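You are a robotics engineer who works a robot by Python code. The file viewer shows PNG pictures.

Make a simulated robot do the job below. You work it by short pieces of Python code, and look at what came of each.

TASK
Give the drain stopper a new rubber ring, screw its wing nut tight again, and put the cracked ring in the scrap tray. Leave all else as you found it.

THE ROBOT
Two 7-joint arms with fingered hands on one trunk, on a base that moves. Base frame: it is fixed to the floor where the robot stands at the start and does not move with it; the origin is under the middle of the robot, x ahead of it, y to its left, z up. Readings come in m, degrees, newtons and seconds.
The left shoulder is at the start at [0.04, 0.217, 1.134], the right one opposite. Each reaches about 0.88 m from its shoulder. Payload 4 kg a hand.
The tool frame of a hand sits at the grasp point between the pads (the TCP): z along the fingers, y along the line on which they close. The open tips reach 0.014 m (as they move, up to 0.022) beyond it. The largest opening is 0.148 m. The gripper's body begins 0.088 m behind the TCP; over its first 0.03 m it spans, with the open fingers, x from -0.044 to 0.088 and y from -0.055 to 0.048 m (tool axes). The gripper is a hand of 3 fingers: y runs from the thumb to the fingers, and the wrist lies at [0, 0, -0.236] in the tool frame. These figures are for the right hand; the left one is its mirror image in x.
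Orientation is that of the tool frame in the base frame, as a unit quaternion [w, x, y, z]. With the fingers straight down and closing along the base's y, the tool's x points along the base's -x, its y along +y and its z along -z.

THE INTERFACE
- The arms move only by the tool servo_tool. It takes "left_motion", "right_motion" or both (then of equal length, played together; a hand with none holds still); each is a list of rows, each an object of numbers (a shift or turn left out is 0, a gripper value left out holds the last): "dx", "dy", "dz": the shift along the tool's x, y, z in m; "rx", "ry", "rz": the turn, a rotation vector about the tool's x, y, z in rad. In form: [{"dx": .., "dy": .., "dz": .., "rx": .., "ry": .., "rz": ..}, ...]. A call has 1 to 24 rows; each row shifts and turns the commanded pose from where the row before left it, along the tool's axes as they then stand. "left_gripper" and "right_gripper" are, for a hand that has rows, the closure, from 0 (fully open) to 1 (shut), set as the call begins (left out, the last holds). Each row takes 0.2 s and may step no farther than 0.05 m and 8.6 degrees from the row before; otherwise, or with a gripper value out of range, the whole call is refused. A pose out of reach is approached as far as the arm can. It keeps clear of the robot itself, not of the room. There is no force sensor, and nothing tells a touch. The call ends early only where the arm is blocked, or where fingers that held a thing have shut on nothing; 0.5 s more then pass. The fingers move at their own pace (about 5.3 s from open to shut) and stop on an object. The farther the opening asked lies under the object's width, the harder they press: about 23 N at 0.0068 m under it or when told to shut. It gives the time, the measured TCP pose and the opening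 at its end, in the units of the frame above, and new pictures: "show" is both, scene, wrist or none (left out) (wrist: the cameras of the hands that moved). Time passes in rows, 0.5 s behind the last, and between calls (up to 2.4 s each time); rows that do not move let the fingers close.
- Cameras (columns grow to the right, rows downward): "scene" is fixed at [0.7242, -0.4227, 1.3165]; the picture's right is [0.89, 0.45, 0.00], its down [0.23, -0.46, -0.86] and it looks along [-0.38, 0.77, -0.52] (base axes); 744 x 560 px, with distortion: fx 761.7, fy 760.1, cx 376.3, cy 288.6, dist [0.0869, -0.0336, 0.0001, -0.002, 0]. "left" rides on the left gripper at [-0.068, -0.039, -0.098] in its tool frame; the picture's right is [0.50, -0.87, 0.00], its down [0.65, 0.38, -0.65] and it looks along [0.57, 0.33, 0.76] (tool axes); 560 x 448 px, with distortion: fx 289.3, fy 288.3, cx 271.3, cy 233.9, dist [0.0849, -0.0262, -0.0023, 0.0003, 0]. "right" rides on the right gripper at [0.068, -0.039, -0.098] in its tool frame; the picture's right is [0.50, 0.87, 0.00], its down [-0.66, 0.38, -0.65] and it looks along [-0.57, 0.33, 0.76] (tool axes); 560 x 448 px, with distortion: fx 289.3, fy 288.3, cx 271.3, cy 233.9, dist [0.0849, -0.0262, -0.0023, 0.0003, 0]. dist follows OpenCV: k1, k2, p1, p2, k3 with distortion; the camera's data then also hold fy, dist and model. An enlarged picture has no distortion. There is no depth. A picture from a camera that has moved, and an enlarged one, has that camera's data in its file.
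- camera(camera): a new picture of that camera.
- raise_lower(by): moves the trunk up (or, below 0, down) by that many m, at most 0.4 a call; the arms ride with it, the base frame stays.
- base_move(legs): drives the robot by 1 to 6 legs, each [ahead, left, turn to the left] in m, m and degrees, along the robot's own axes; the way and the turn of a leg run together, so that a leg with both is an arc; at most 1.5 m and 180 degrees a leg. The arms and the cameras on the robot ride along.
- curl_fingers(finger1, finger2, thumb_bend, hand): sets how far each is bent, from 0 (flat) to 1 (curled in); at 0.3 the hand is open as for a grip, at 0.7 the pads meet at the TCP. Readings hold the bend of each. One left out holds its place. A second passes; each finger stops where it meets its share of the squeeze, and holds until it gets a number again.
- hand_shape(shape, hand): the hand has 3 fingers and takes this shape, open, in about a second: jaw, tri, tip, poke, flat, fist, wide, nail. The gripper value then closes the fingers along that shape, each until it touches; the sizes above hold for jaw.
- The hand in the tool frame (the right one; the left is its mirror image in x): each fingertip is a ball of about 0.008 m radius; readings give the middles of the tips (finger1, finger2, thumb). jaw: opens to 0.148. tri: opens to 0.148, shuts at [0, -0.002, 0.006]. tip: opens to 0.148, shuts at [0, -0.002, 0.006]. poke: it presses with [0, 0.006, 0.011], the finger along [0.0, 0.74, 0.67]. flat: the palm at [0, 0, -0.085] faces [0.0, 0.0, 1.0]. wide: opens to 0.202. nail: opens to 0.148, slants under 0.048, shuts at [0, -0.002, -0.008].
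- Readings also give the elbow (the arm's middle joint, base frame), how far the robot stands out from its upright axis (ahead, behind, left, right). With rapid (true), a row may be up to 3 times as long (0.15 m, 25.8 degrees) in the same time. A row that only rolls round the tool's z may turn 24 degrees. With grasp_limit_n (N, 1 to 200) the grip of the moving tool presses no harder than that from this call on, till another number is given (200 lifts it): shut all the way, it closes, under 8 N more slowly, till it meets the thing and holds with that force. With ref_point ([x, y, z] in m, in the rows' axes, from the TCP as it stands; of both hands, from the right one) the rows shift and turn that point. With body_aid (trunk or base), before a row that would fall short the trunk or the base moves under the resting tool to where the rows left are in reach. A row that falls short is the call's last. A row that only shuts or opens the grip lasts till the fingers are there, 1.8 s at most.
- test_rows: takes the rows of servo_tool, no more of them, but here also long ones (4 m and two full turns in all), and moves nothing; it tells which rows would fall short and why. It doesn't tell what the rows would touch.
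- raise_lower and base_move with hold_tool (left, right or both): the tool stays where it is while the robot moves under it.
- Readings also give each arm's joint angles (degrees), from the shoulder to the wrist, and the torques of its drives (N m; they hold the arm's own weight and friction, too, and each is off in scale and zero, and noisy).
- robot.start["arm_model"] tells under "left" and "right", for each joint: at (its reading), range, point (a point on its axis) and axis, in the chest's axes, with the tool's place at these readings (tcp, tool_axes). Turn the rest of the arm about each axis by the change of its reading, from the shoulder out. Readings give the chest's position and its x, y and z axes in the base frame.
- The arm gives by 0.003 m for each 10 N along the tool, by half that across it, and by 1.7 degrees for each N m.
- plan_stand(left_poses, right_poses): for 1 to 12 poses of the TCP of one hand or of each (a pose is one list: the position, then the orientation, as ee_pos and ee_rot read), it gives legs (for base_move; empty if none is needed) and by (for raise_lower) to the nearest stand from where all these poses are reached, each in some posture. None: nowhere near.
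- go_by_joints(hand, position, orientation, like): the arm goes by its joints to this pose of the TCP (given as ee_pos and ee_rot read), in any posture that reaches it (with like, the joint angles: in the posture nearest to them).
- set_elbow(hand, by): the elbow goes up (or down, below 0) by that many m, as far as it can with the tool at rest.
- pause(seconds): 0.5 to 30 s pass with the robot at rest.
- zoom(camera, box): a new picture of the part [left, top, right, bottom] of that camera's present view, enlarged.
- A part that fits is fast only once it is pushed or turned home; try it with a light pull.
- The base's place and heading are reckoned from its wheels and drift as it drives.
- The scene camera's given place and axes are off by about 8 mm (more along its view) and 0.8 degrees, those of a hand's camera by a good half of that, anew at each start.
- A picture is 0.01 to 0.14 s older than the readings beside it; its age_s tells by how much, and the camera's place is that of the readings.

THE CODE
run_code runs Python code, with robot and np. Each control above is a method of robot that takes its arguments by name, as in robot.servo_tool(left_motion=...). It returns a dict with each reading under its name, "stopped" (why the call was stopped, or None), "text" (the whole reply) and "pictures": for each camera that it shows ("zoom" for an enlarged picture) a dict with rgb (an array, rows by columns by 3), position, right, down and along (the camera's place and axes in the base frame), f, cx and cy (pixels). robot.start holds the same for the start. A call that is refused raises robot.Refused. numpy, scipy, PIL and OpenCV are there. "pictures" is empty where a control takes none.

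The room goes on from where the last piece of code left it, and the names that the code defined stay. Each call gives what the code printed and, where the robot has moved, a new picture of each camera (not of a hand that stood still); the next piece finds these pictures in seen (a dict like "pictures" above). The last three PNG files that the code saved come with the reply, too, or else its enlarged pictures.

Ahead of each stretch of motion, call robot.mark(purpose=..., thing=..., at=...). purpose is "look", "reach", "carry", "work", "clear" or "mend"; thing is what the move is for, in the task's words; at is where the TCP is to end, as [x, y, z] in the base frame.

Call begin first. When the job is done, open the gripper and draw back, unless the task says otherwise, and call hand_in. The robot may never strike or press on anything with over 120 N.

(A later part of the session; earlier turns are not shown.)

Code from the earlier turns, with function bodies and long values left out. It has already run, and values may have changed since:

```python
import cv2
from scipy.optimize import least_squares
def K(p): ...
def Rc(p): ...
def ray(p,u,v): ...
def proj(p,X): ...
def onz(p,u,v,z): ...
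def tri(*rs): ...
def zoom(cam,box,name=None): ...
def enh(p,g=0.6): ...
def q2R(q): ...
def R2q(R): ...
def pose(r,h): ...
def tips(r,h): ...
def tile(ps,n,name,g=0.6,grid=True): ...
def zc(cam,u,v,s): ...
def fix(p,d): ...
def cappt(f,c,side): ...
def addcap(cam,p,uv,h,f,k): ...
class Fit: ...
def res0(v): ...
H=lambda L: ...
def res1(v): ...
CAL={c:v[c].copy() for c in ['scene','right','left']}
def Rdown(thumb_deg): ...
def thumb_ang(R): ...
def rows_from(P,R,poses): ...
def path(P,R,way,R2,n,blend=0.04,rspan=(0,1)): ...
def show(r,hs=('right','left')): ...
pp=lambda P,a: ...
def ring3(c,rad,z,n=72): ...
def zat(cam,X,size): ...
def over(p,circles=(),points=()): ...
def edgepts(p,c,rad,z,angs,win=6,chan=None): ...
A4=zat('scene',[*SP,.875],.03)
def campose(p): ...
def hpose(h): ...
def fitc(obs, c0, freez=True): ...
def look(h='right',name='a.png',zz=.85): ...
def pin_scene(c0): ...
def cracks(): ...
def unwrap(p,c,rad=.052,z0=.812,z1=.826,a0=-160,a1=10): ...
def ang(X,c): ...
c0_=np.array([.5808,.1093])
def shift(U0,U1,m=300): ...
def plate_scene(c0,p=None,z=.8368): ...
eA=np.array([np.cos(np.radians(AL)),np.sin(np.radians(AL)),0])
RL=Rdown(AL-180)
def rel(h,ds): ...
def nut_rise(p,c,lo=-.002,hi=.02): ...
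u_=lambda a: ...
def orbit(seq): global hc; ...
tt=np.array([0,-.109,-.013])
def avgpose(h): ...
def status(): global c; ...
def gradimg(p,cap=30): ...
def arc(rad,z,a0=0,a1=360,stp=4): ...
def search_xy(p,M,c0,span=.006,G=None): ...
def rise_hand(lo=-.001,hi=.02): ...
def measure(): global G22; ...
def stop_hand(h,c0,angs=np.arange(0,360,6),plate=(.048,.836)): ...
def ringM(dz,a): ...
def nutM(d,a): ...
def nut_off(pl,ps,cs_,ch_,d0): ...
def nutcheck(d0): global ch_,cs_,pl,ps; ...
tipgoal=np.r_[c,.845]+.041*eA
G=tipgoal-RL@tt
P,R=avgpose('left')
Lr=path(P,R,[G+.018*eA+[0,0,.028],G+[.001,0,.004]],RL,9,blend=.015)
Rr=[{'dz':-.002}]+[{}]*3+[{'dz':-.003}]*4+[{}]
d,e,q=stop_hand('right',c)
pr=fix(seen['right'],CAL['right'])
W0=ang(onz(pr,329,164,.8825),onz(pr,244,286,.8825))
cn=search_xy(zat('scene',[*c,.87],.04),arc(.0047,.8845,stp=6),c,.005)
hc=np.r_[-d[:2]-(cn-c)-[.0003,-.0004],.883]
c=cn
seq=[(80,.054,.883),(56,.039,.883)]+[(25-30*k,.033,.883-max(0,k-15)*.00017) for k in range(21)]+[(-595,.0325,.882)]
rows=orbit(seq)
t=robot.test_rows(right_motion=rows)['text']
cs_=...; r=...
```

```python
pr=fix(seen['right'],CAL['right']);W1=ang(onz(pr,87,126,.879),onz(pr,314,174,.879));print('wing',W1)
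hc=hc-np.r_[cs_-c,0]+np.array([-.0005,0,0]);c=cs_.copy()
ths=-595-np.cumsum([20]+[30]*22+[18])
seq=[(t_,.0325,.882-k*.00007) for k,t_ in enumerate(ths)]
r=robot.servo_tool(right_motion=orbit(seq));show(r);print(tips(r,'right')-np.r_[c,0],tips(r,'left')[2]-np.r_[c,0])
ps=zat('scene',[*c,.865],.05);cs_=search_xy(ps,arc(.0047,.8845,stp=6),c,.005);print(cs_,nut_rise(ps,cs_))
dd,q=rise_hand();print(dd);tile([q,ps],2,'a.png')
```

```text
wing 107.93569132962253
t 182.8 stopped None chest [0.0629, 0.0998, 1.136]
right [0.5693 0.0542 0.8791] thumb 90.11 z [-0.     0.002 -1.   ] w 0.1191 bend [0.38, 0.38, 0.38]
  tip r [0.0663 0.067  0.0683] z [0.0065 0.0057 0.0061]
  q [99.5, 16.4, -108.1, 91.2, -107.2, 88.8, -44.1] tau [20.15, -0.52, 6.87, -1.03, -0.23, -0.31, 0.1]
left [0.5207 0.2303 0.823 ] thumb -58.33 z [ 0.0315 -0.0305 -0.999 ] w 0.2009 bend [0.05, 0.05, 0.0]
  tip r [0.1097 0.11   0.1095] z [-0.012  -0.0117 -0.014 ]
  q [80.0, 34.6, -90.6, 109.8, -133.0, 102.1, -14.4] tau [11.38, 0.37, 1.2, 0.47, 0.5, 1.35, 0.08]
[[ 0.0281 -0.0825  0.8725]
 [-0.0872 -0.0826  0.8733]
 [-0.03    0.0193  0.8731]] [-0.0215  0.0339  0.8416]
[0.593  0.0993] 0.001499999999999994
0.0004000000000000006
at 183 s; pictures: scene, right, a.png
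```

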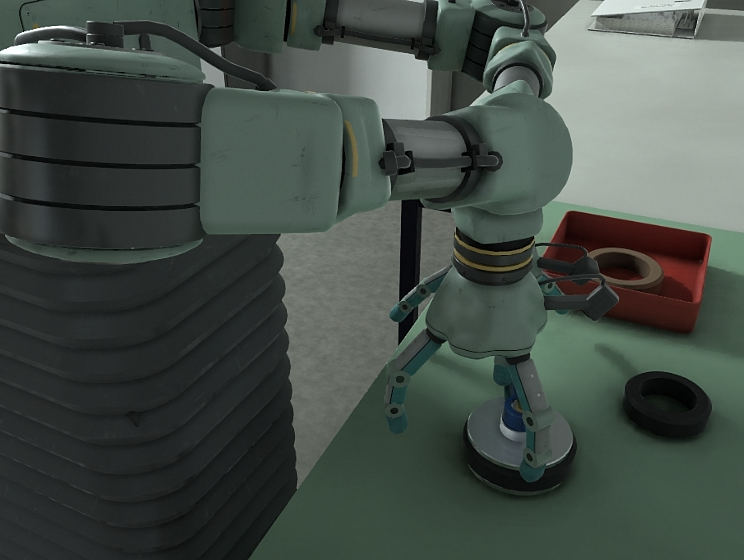

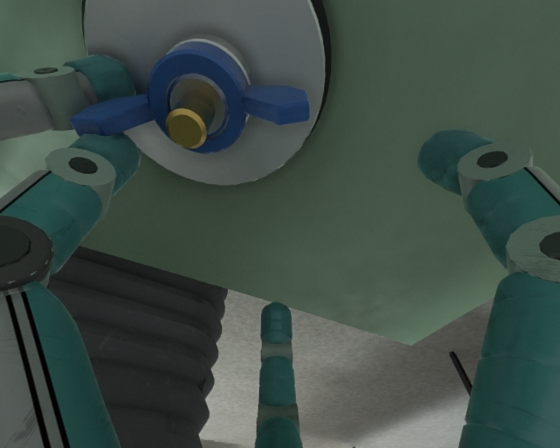

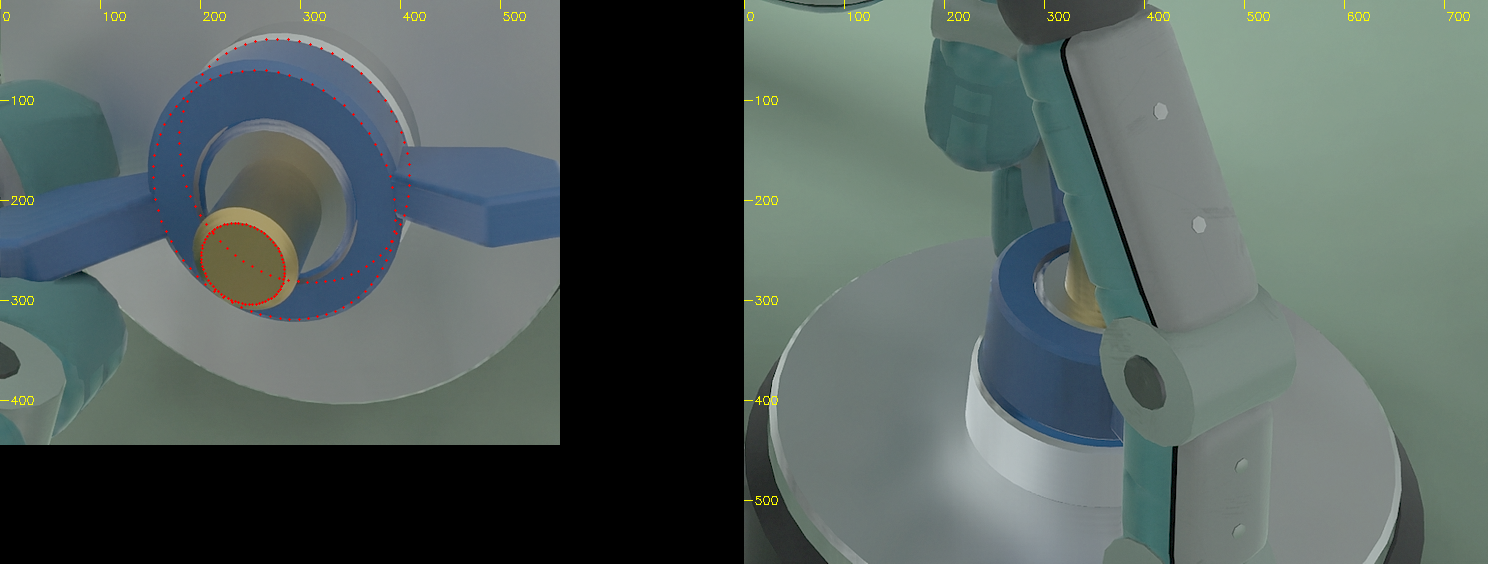

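```python
c,_=plate_scene(c);print(c)
d,e,q=stop_hand('right',c);print(d,e)
pl=zat('right',[*c,.875],.035);cpin=search_xy(pl,arc(.0047,.8845),c,.007);print(cpin-campose(pl)[0][:2],campose(pl)[0])
pr=fix(seen['right'],CAL['right']);W2=ang(onz(pr,74,126,.875),onz(pr,309,108,.875));print('wing',W2)
tl=tips(r,'left')[2];print('left tip',ang(tl,c),np.linalg.norm(tl[:2]-c))
tile([q],1,'a.png')
```

```text
[0.5964 0.1014]
[ 0.0263  0.0483 -0.0441] 0.09455873270517584
[0.027  0.0486] [0.5685 0.0558 0.8786]
wing 125.31553580983794
left tip 118.5951823096879 0.0407712093420716
at 183 s; pictures: a.png
```

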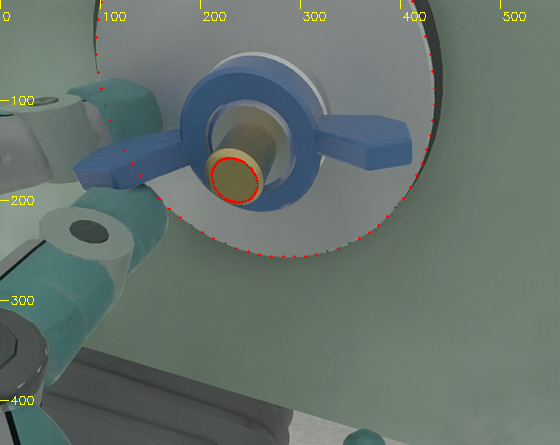

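```python
def sm(t,a,b): x=np.clip((t-a)/(b-a),0,1);return .4*x+.6*(3*x*x-2*x**3)
T0=W2-180+30;h0=np.array([-.0267,-.0485])
def plan(k): # k in rows
    z=.879+.025*sm(k,0,4)-(.904-.872)*sm(k,16,20)
    xy=h0*(1-sm(k,2,9));f=np.clip((k-3)/15,0,1);return np.r_[xy,z],90.1+(T0-90.1)*f
def finger(hp,a,rt):
    f=(0.082-rt)/.06;js=[(rt,.006),(np.interp(rt,[.022,.04,.053,.067,.082],[.041,.056,.066,.073,.078]),np.interp(rt,[.022,.04,.053,.067,.082],[-.003,-.009,-.012,-.015,-.016])),(np.interp(rt,[.022,.053,.082],[.054,.065,.067]),-.04),(.035,-.09)]
    J=np.array([hp+x*u_(a)-[0,0,z] for x,z in js]);return np.vstack([np.linspace(J[i],J[i+1],8) for i in range(3)])
Pl,Rl=pose(r,'left');LJ=Pl-np.r_[c+[0,.0015],0]+np.array([[0,-.109,-.014],[0,-.097,-.032],[0,-.075,-.058],[0,-.035,-.09]])@Rl.T
LT=np.vstack([np.linspace(LJ[i],LJ[i+1],10) for i in range(3)])
WG=np.array([s*x*u_(W2)+[0,0,z] for s in (1,-1) for x,z in [(.017,.863),(.024,.871),(.03,.878),(.039,.875),(.039,.866),(.032,.858)]]+[[0,0,.8845]])
for k in range(21):
    hp,a=plan(k);rt=max(.039,.067-.014*(k*.2+.2));Fs=np.vstack([finger(hp,a+j,rt) for j in (0,120,240)])
    print(k,round(a),round(np.linalg.norm(Fs[:,None]-LT[None],axis=2).min()-.020,4),round(np.linalg.norm(Fs[:,None]-WG[None],axis=2).min()-.013,4))
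```

```text
0 90 0.0131 -0.0014
1 90 0.018 0.0012
2 90 0.0245 0.0058
3 90 0.0281 0.008
4 82 0.0306 0.0093
5 75 0.0321 0.011
6 67 0.0357 0.0155
7 59 0.0404 0.0172
8 52 0.0409 0.0143
9 44 0.0323 0.0123
10 37 0.0282 0.0148
11 29 0.0243 0.013
12 21 0.021 0.0109
13 14 0.0179 0.0095
14 6 0.0156 0.0089
15 -2 0.0151 0.0093
16 -9 0.0166 0.0106
17 -17 0.0154 0.0081
18 -25 0.0124 0.0073
19 -25 0.0068 0.0074
20 -25 0.0038 0.0072
at 183 s; pictures: none, as the robot has not moved
```

```python
T0=-26.5
poses=[(plan(k)[0],Rdown(plan(k)[1])) for k in range(1,21)]
rows=rows_from(plan(0)[0],Rdown(90.1),poses)
robot.mark(purpose='reach',thing='wing nut',at=[float(c[0]),float(c[1]),.864])
r=robot.servo_tool(right_motion=rows,right_gripper=0.58);show(r)
pl=zat('right',[*c,.875],.035);cpin=search_xy(pl,arc(.0047,.8845),c,.007);dpin=cpin-campose(pl)[0][:2];print(dpin,campose(pl)[0])
d,e,q=stop_hand('right',c);print(d,e)
ps=zat('scene',[*c,.86],.06);cs_=search_xy(ps,arc(.0047,.8845,stp=6),c,.005);print(cs_,nut_rise(ps,cs_))
tile([q,ps],2,'a.png')
```

```text
t 187.2 stopped None chest [0.0638, 0.0984, 1.1341]
right [0.5982 0.1034 0.8723] thumb -26.5 z [ 0.0038 -0.0023 -1.    ] w 0.0623 bend [0.53, 0.53, 0.53]
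  tip r [0.0388 0.0393 0.0383] z [0.006  0.0061 0.0055]
  q [92.3, 8.9, -98.3, 78.3, -117.0, 99.1, 65.1] tau [20.58, -1.17, 5.94, -0.49, -0.23, -0.05, 0.06]
left [0.5205 0.2307 0.8229] thumb -58.32 z [ 0.0296 -0.0311 -0.9991] w 0.2013 bend [0.05, 0.05, 0.0]
  tip r [0.1097 0.11   0.1095] z [-0.012  -0.0117 -0.014 ]
  q [80.2, 34.6, -90.5, 109.9, -132.8, 102.3, -14.5] tau [11.2, 1.14, 1.23, 0.61, 0.4, 1.18, 0.12]
[-0.0012  0.0002] [0.5981 0.1036 0.8721]
[-0.0015  0.0006 -0.0377] 0.11433691987757302
[0.5971 0.1025] 0.0002499999999999959
at 187 s; pictures: scene, right, a.png
```

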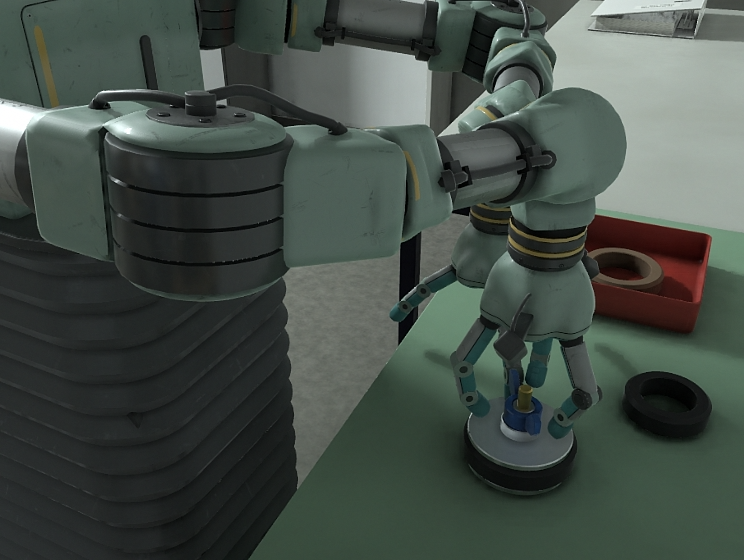

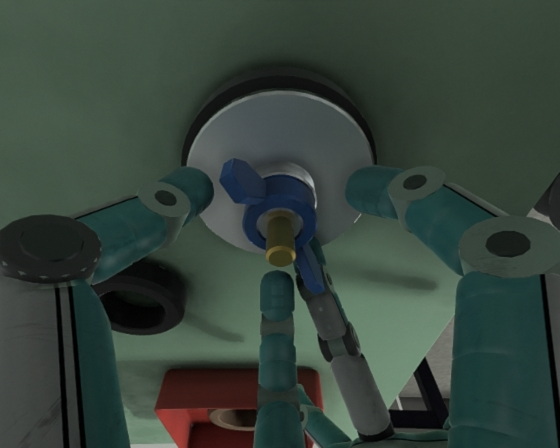

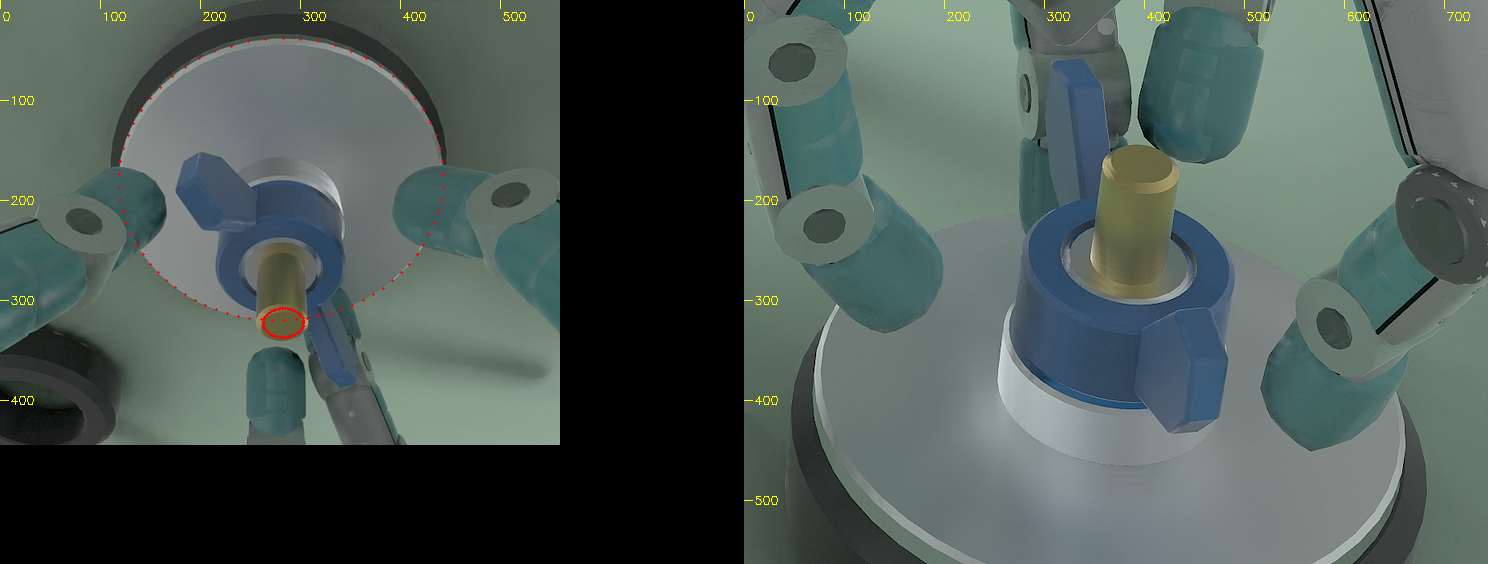

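```python
c=cs_.copy()
r=robot.servo_tool(right_motion=rel('right',[[-.0008,.0002,-.005],[-.0004,0,-.0038]]),right_gripper=0.66)
r=robot.servo_tool(right_motion=[{}],right_gripper=1.0);show(r,['right'])
def poly(p,cc,rad,z,angs,win=3,Ns=(12,14,16,18,20,24,28,32,36,40,48),pr_=True):
    E=edgepts(p,cc,rad,z,angs,win);X=np.array([onz(p,u,w,z)[:2] for u,w in E])-cc[:2]
    a=np.arctan2(X[:,1],X[:,0]);rr=np.hypot(*X.T);out={}
    for N in Ns:
        A=np.c_[np.ones_like(a),np.cos(a),np.sin(a),np.cos(2*a),np.sin(2*a),np.cos(N*a),np.sin(N*a)]
        s=least_squares(lambda x:(A@x-rr*1000)/.04,np.linalg.lstsq(A,rr*1000,rcond=None)[0],loss='cauchy').x
        out[N]=(round(float(np.hypot(s[5],s[6])),3),round(float(np.degrees(np.arctan2(s[6],s[5]))/N%(360/N)),2))
    return out
def facets():
    pl=zat('right',[*c,.878],.02);cpin=search_xy(pl,arc(.0047,.8845),c,.007)
    print('pin',poly(pl,cpin,.0047,.8845,np.arange(0,360,1.5),4))
    pb=zat('scene',np.r_[c,.81]+.045*u_(-75),.03);cb=search_xy(pb,arc(.0481,.8017,-125,-30,2),c,.002)
    print('base',poly(pb,cb,.0481,.8017,np.arange(-125,-30,.5),3))
    tile([pl,pb],2,'a.png');return pl,pb
FA0=facets()
```

```text
t 190.6 stopped None chest [0.0642, 0.0985, 1.1341]
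right [0.5952 0.1036 0.8628] thumb -26.24 z [ 0.0072 -0.0002 -1.    ] w 0.0307 bend [0.63, 0.63, 0.61]
  tip r [0.0201 0.0216 0.0231] z [0.0047 0.0062 0.0042]
  q [91.3, 9.0, -98.6, 78.7, -117.6, 98.3, 65.9] tau [23.13, -0.45, 7.21, 0.3, 0.08, 0.37, 0.07]
pin {12: (0.004, 23.8), 14: (0.005, 19.41), 16: (0.001, 20.34), 18: (0.004, 13.22), 20: (0.005, 11.94), 24: (0.0, 0.26), 28: (0.004, 9.78), 32: (0.002, 9.31), 36: (0.001, 9.6), 40: (0.003, 2.47), 48: (0.005, 2.59)}
base {12: (0.011, 15.34), 14: (0.009, 0.78), 16: (0.003, 11.25), 18: (0.006, 15.09), 20: (0.009, 5.06), 24: (0.008, 6.08), 28: (0.002, 1.87), 32: (0.01, 3.38), 36: (0.008, 3.01), 40: (0.008, 8.12), 48: (0.042, 2.41)}
at 191 s; pictures: scene, right, a.png
```

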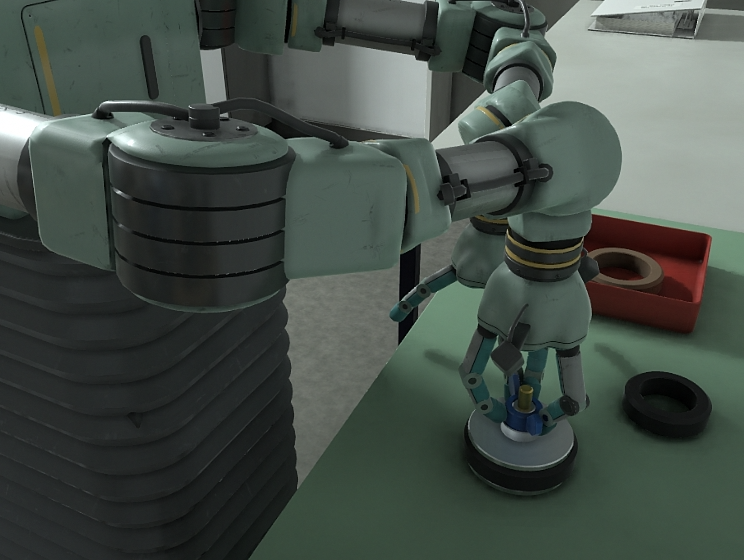

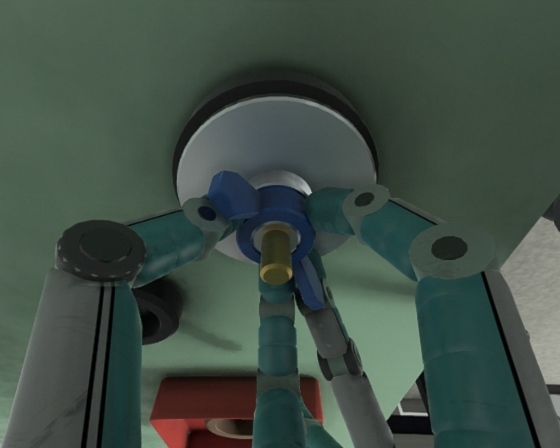

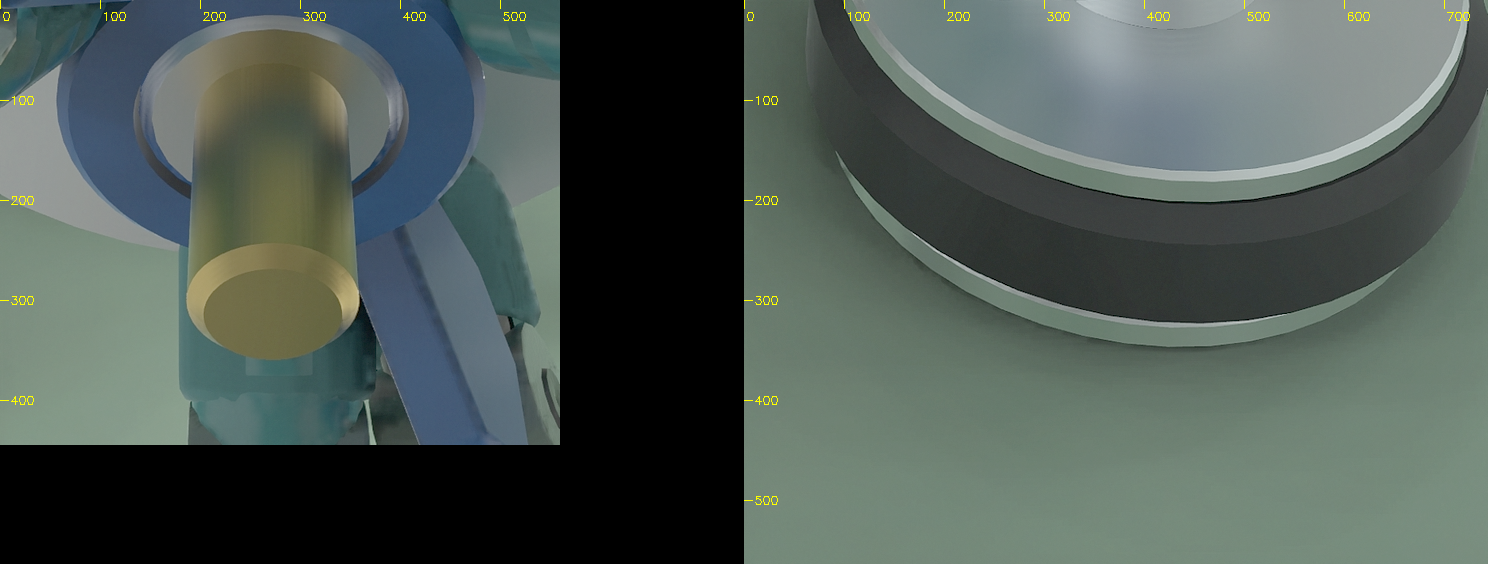

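```python
def wing_hand(w0):
    p=zat('right',[*c,.872],.05);cp=search_xy(p,arc(.0047,.8845),c,.007);G=gradimg(p,25)
    prof=np.array([(.017,.863),(.030,.8778),(.0388,.8748),(.0388,.8662)])
    Lp=np.vstack([np.linspace(prof[i],prof[i+1],12) for i in range(3)])
    blue=(p['rgb'][...,2].astype(float)-p['rgb'][...,1])>18
    ys,xs=np.nonzero(blue);return p,cp,blue
def wing_scene(ps,cc,w0):
    rgb=ps['rgb'].astype(float);blue=(rgb[...,2]>1.28*rgb[...,1]).astype(np.float32)
    prof=np.array([(.017,.8505),(.017,.863),(.030,.8778),(.0388,.8748),(.0388,.8662),(.032,.858)])
    best=[]
    for w in np.arange(w0-45,w0+45,.25):
        m=np.zeros(blue.shape,np.uint8)
        for s in (1,-1):
            X=np.array([np.r_[cc,0]+s*x*u_(w)+t*u_(w+90)+[0,0,z] for x,z in prof for t in (-.003,.003)])
            cv2.fillConvexPoly(m,cv2.convexHull((proj(ps,X)*16).astype(np.int32)),1,8,4)
        X=np.vstack([ring3(cc,.017,.849,30),ring3(cc,.017,.8644,30)]);cv2.fillConvexPoly(m,cv2.convexHull((proj(ps,X)*16).astype(np.int32)),1,8,4)
        best.append(((blue*m).sum()-.15*m.sum(),w))
    return max(best)[1]
def tstate(w0):
    global c
    c,_=plate_scene(c)
    ph=zat('right',[*c,.872],.05);cp=search_xy(ph,arc(.0047,.8845),c,.007);w=wing_scene(ph,cp,w0)
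    pl=zat('right',[*c,.874],.02);cpin=search_xy(pl,arc(.0047,.8845),c,.007);a=ang(pl['position'],cpin)
    st_=poly(pl,cpin,.0088,.8645,np.arange(a-125,a+125,1.),5,Ns=(16,20,24,28,32,36))
    pb=zat('scene',np.r_[c,.81]+.045*u_(-75),.03);cb=search_xy(pb,arc(.0481,.8017,-125,-30,2),c,.002)
    print('c',c,'wing',w,'hand',thumb_ang(campose(pl)[1]),'stud',st_,'base',poly(pb,cb,.0481,.8017,np.arange(-125,-30,.5),3,Ns=(48,)),'plate',poly(pb,c,.047,.8368,np.arange(-135,-20,.5),3,Ns=(48,)),'rise',rise_hand(-.001,.002)[0])
    print(r['right_fingertips'])
    tile([ph,zat('scene',[*c,.858],.05)],2,'a.png');return pl
T_0=tstate(-55)
robot.mark(purpose='work',thing='wing nut',at=[float(c[0]),float(c[1]),.863])
Lr=rel('left',[[0,0,-.002],[0,0,-.002]])+[{}]*4
Rr=[{'dz':.0025},{'dz':.0025,'rz':np.radians(3)}]+[{'rz':np.radians(a)} for a in (8,10,10,7)]
r=robot.servo_tool(left_motion=Lr,right_motion=Rr);show(r)
T_1=tstate(-85)
```

```text
c [0.5972 0.102 ] wing -53.75 hand -26.505613631022104 stud {16: (0.001, 10.51), 20: (0.001, 6.18), 24: (0.005, 9.37), 28: (0.002, 11.63), 32: (0.002, 0.37), 36: (0.002, 4.84)} base {48: (0.049, 2.33)} plate {48: (0.048, 6.57)} rise 5.0000000000000565e-05
[[0.0175, 0.0099, 0.0047], [-0.0185, 0.0111, 0.0062], [0.0, -0.0231, 0.0042]]
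t 192.3 stopped None chest [0.0621, 0.1001, 1.1335]
right [0.5957 0.1036 0.8608] thumb -64.46 z [ 0.0043 -0.0011 -1.    ] w 0.0311 bend [0.64, 0.63, 0.61]
  tip r [0.0201 0.0215 0.0218] z [0.0047 0.0053 0.0052]
  q [88.8, 9.0, -94.8, 78.1, -122.3, 102.2, 101.8] tau [18.13, -1.59, 5.16, 0.05, 0.27, 0.33, 0.14]
left [0.5219 0.2314 0.8208] thumb -58.55 z [ 0.0391 -0.043  -0.9983] w 0.2016 bend [0.05, 0.05, 0.0]
  tip r [0.1097 0.11   0.1095] z [-0.012  -0.0117 -0.014 ]
  q [79.6, 35.0, -90.3, 110.1, -133.1, 101.3, -14.4] tau [9.74, 1.22, 0.1, 0.13, 0.3, 1.4, 0.16]
c [0.5968 0.1014] wing -89.25 hand -64.48763782638648 stud {16: (0.004, 8.26), 20: (0.004, 2.9), 24: (0.012, 1.91), 28: (0.002, 2.41), 32: (0.002, 0.23), 36: (0.004, 0.87)} base {48: (0.031, 1.57)} plate {48: (0.034, 5.98)} rise 0.0006500000000000008
[[0.0175, 0.0099, 0.0047], [-0.0185, 0.0109, 0.0053], [-0.0002, -0.0218, 0.0052]]
at 192 s; pictures: scene, right, a.png
```

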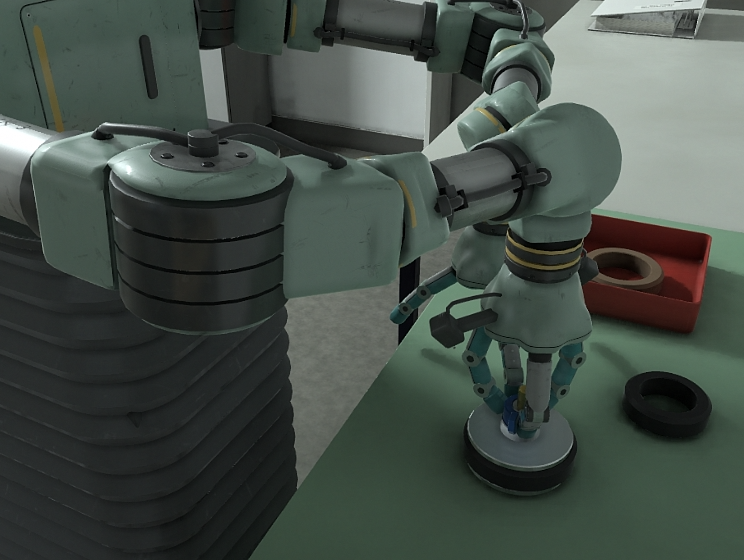

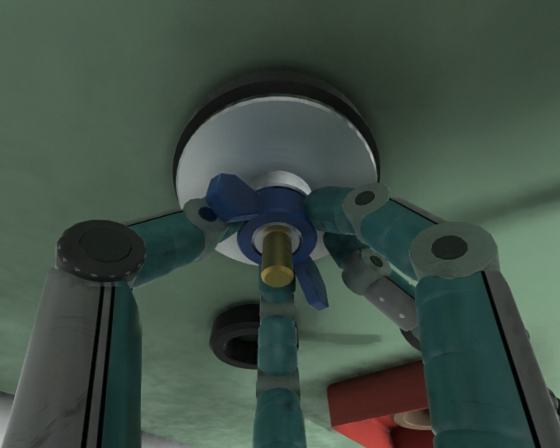

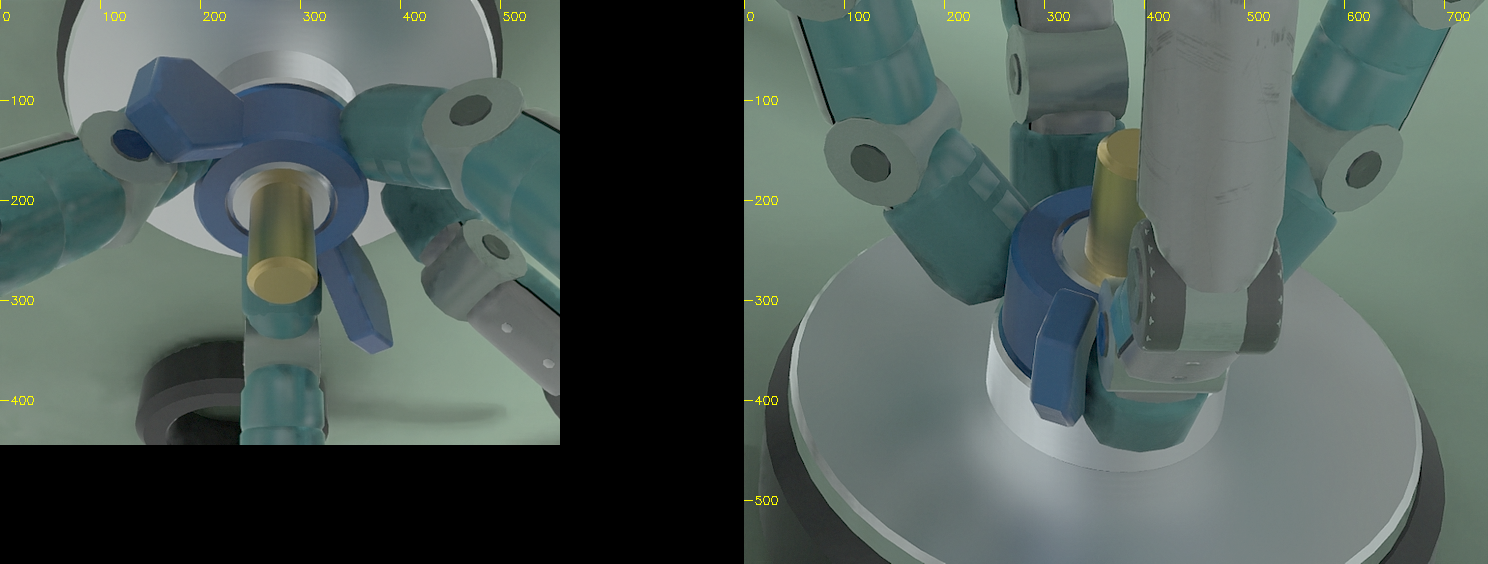

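```python
r=robot.servo_tool(right_motion=[{'rz':np.radians(a),'dz':.001} for a in (6,8,6)]);show(r)
T_2=tstate(-105)
```

```text
t 193.4 stopped None chest [0.0617, 0.0999, 1.1336]
right [0.596  0.1034 0.8604] thumb -84.5 z [ 0.0039  0.0022 -1.    ] w 0.0311 bend [0.63, 0.63, 0.61]
  tip r [0.0217 0.021  0.0218] z [0.0049 0.0054 0.0052]
  q [87.4, 9.1, -92.5, 77.9, -125.0, 104.5, 120.5] tau [15.88, -1.56, 4.09, 0.95, 0.44, 0.23, 0.24]
left [0.5217 0.2316 0.8208] thumb -58.33 z [ 0.0373 -0.0434 -0.9984] w 0.2016 bend [0.05, 0.05, 0.0]
  tip r [0.1097 0.11   0.1092] z [-0.012  -0.0117 -0.0136]
  q [79.6, 35.0, -90.3, 110.0, -133.1, 101.4, -14.4] tau [9.62, 0.55, 0.39, 0.19, 0.3, 1.21, 0.17]
c [0.5963 0.1011] wing -107.25 hand -84.53163141180596 stud {16: (0.009, 12.85), 20: (0.001, 2.42), 24: (0.019, 1.39), 28: (0.005, 9.57), 32: (0.004, 10.58), 36: (0.006, 4.14)} base {48: (0.044, 0.61)} plate {48: (0.035, 5.05)} rise 0.0003500000000000005
[[0.0191, 0.0103, 0.0049], [-0.0178, 0.0112, 0.0054], [-0.0002, -0.0218, 0.0052]]
at 193 s; pictures: scene, right, a.png
```

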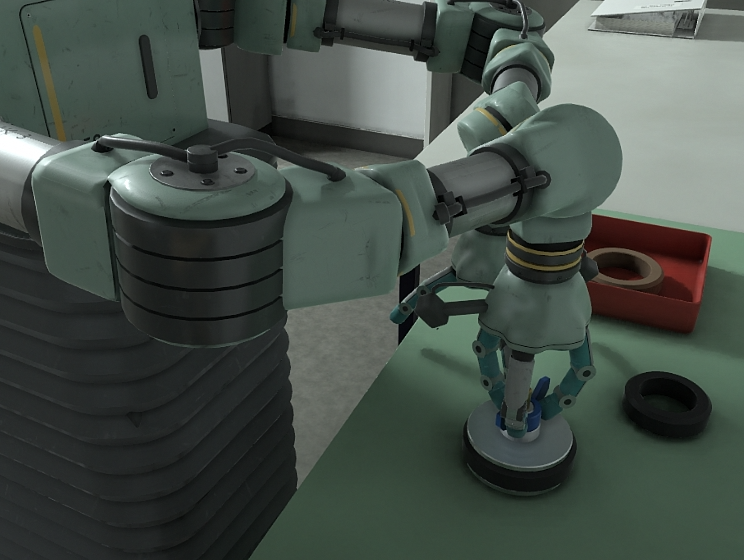

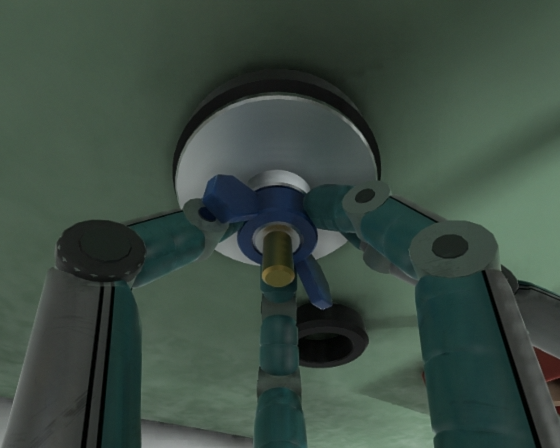

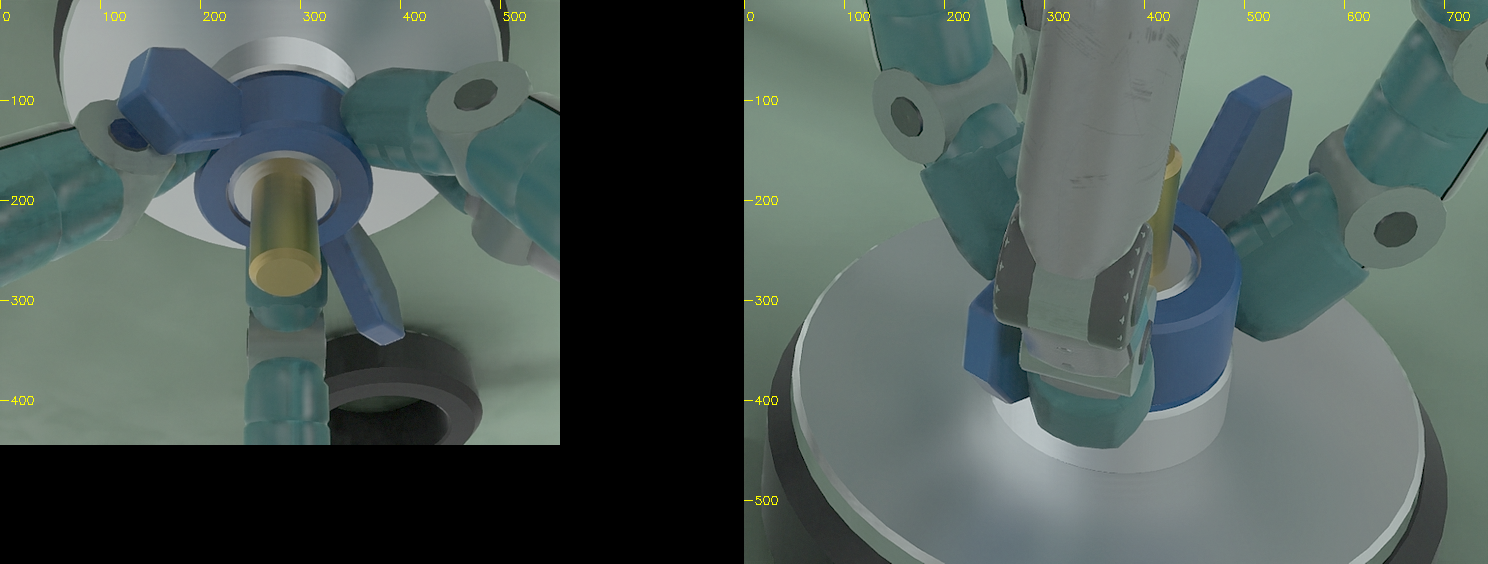

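```python
r=robot.servo_tool(right_motion=[{'rz':np.radians(a)} for a in (7,7)]);show(r)
T_3=tstate(-115)
tl=tips(r,'left')[2];print('left tip',ang(tl,c),np.linalg.norm(tl[:2]-c),[round(ang(t,pose(r,'right')[0])) for t in tips(r,'right')])
```

```text
t 194.4 stopped None chest [0.0618, 0.0998, 1.1336]
right [0.5965 0.1043 0.8607] thumb -98.15 z [ 0.0017 -0.0041 -1.    ] w 0.0312 bend [0.63, 0.64, 0.61]
  tip r [0.022  0.0205 0.0218] z [0.0042 0.0051 0.0052]
  q [86.6, 9.0, -91.1, 77.7, -127.1, 106.4, 133.3] tau [16.42, -1.8, 4.1, 0.58, 0.2, 0.26, 0.33]
left [0.5221 0.2313 0.8209] thumb -58.33 z [ 0.0378 -0.0454 -0.9983] w 0.2016 bend [0.05, 0.05, 0.0]
  tip r [0.1097 0.11   0.1089] z [-0.012  -0.0117 -0.0144]
  q [79.6, 35.0, -90.3, 110.0, -133.1, 101.4, -14.4] tau [10.13, 0.36, -0.27, 0.24, 0.47, 1.54, 0.15]
c [0.5956 0.1008] wing -119.0 hand -98.10682793381945 stud {16: (0.005, 16.34), 20: (0.007, 10.16), 24: (0.016, 14.08), 28: (0.001, 9.47), 32: (0.003, 1.47), 36: (0.003, 1.05)} base {48: (0.041, 6.69)} plate {48: (0.032, 3.59)} rise 0.00025000000000000066
[[0.0201, 0.0089, 0.0042], [-0.0171, 0.0113, 0.0051], [-0.0002, -0.0218, 0.0052]]
left tip 113.84149543837233 0.04217702660868586 [148, 25, -98]
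at 194 s; pictures: scene, right, a.png
```

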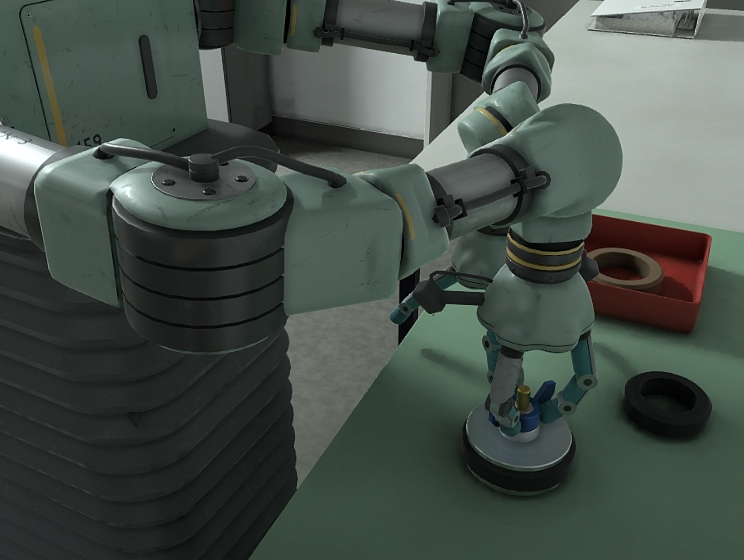

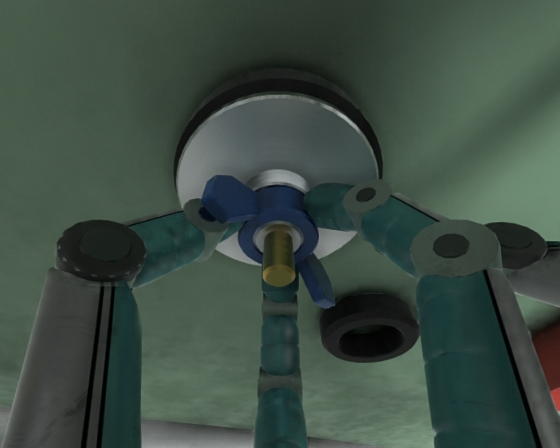

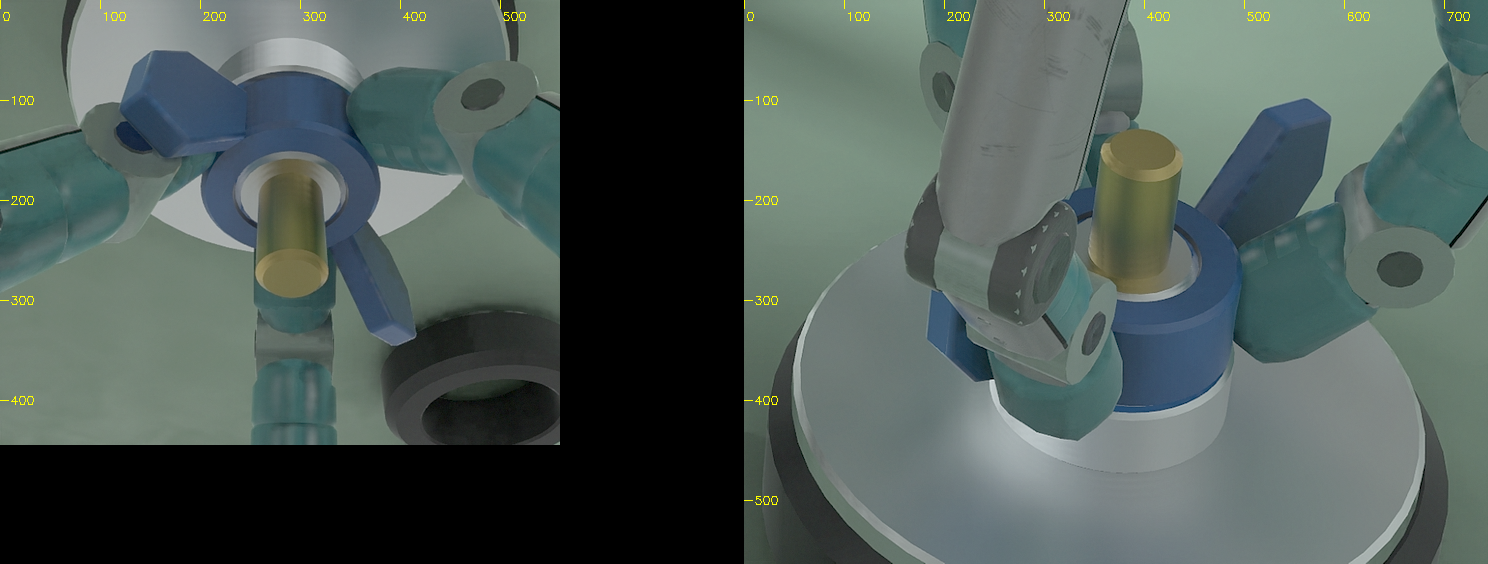

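```python
r=robot.servo_tool(right_motion=[{'rz':np.radians(a)} for a in (6,5)]);show(r)
T_4=tstate(-122)
tl=tips(r,'left')[2];print('left tip',ang(tl,c),np.linalg.norm(tl[:2]-c),[round(ang(t,pose(r,'right')[0])) for t in tips(r,'right')])
ps=zat('scene',[*c,.87],.03);cs_=search_xy(ps,arc(.0047,.8845,stp=6),c,.004);print(nut_rise(ps,cs_));cr=search_xy(A4,arc(.0047,.8845,stp=6),c0_,.002);print('ref',nut_rise(A4,cr))
```

```text
t 195.3 stopped None chest [0.0626, 0.1001, 1.1348]
right [0.5954 0.104  0.8623] thumb -108.89 z [ 0.0056 -0.003  -1.    ] w 0.0312 bend [0.63, 0.64, 0.61]
  tip r [0.022  0.0205 0.0218] z [0.0042 0.0051 0.0052]
  q [85.7, 9.2, -89.7, 78.1, -128.9, 107.7, 143.5] tau [16.65, -1.95, 4.08, -0.32, -0.09, -0.27, 0.46]
left [0.5222 0.2315 0.821 ] thumb -58.19 z [ 0.0373 -0.0434 -0.9984] w 0.2016 bend [0.05, 0.05, 0.0]
  tip r [0.1097 0.11   0.1089] z [-0.012  -0.0117 -0.0144]
  q [79.6, 35.0, -90.3, 109.9, -133.1, 101.4, -14.3] tau [9.48, 0.34, 0.3, 0.66, 0.66, 1.41, 0.06]
c [0.5942 0.1004] wing -129.25 hand -108.93530110899671 stud {16: (0.01, 22.34), 20: (0.006, 9.36), 24: (0.01, 4.46), 28: (0.019, 4.82), 32: (0.016, 9.11), 36: (0.008, 1.17)} base {48: (0.046, 4.06)} plate {48: (0.037, 0.84)} rise -0.0002499999999999997
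[[0.0201, 0.0089, 0.0042], [-0.0171, 0.0113, 0.0051], [-0.0002, -0.0218, 0.0052]]
left tip 111.29026511648328 0.042158086765121665 [137, 15, -108]
-0.0001000000000000033
ref 0.0001499999999999965
at 195 s; pictures: scene, right, a.png
```

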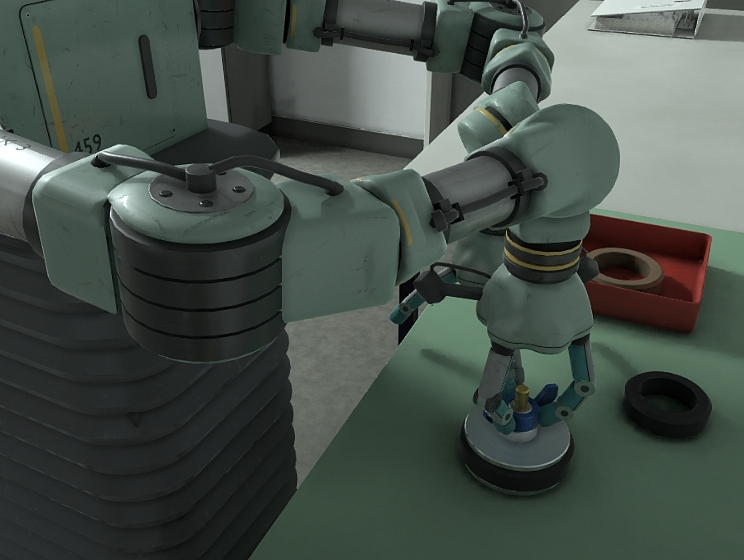

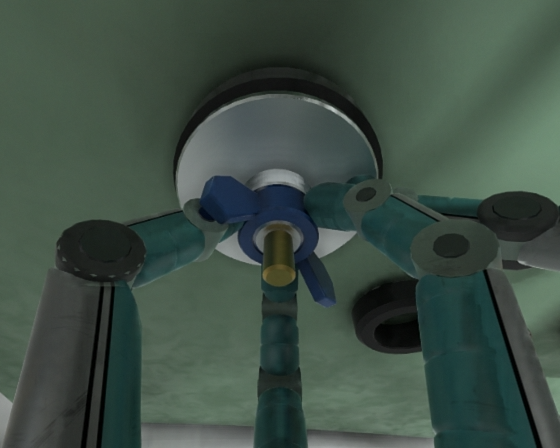

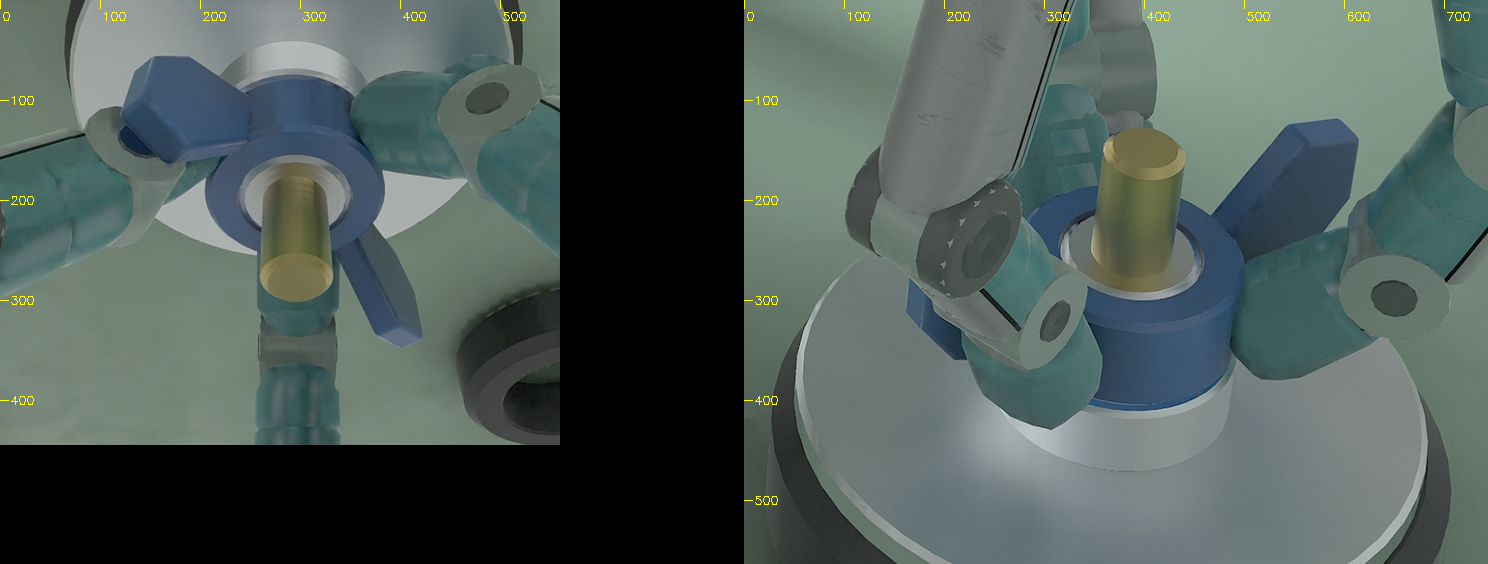

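```python
r=robot.servo_tool(right_motion=[{'rz':np.radians(a)} for a in (4,4)]);show(r)
T_5=tstate(-130)
tl=tips(r,'left')[2];print('left tip',ang(tl,c),np.linalg.norm(tl[:2]-c),[round(ang(t,pose(r,'right')[0])) for t in tips(r,'right')])
ps=zat('scene',[*c,.87],.03);cs_=search_xy(ps,arc(.0047,.8845,stp=6),c,.004);print(nut_rise(ps,cs_))
```

```text
t 196.2 stopped None chest [0.0622, 0.1, 1.1348]
right [0.5945 0.1031 0.8611] thumb -116.35 z [-0.0005 -0.0019 -1.    ] w 0.0312 bend [0.63, 0.64, 0.61]
  tip r [0.0228 0.0193 0.023 ] z [0.0046 0.0047 0.0055]
  q [85.1, 9.2, -88.7, 78.1, -129.9, 108.8, 150.2] tau [17.37, -1.86, 4.94, -0.91, -0.76, -0.98, 0.64]
left [0.5226 0.2316 0.8203] thumb -57.71 z [ 0.0361 -0.0457 -0.9983] w 0.2012 bend [0.05, 0.05, 0.0]
  tip r [0.1097 0.11   0.1089] z [-0.012  -0.0117 -0.0144]
  q [79.5, 35.1, -90.1, 109.6, -132.9, 101.3, -14.2] tau [8.85, -0.72, 0.47, 1.69, 1.07, 1.2, -0.18]
c [0.5923 0.1001] wing -134.5 hand -116.2995833435424 stud {16: (0.001, 4.3), 20: (0.002, 12.55), 24: (0.002, 12.77), 28: (0.001, 6.02), 32: (0.001, 8.81), 36: (0.001, 7.17)} base {48: (0.042, 6.8)} plate {48: (0.041, 3.22)} rise -4.999999999999959e-05
[[0.0212, 0.0084, 0.0046], [-0.0158, 0.0111, 0.0047], [-0.0003, -0.023, 0.0055]]
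left tip 106.91795203329568 0.042019399969016935 [132, 9, -116]
-0.0001000000000000033
at 196 s; pictures: scene, right, a.png
```

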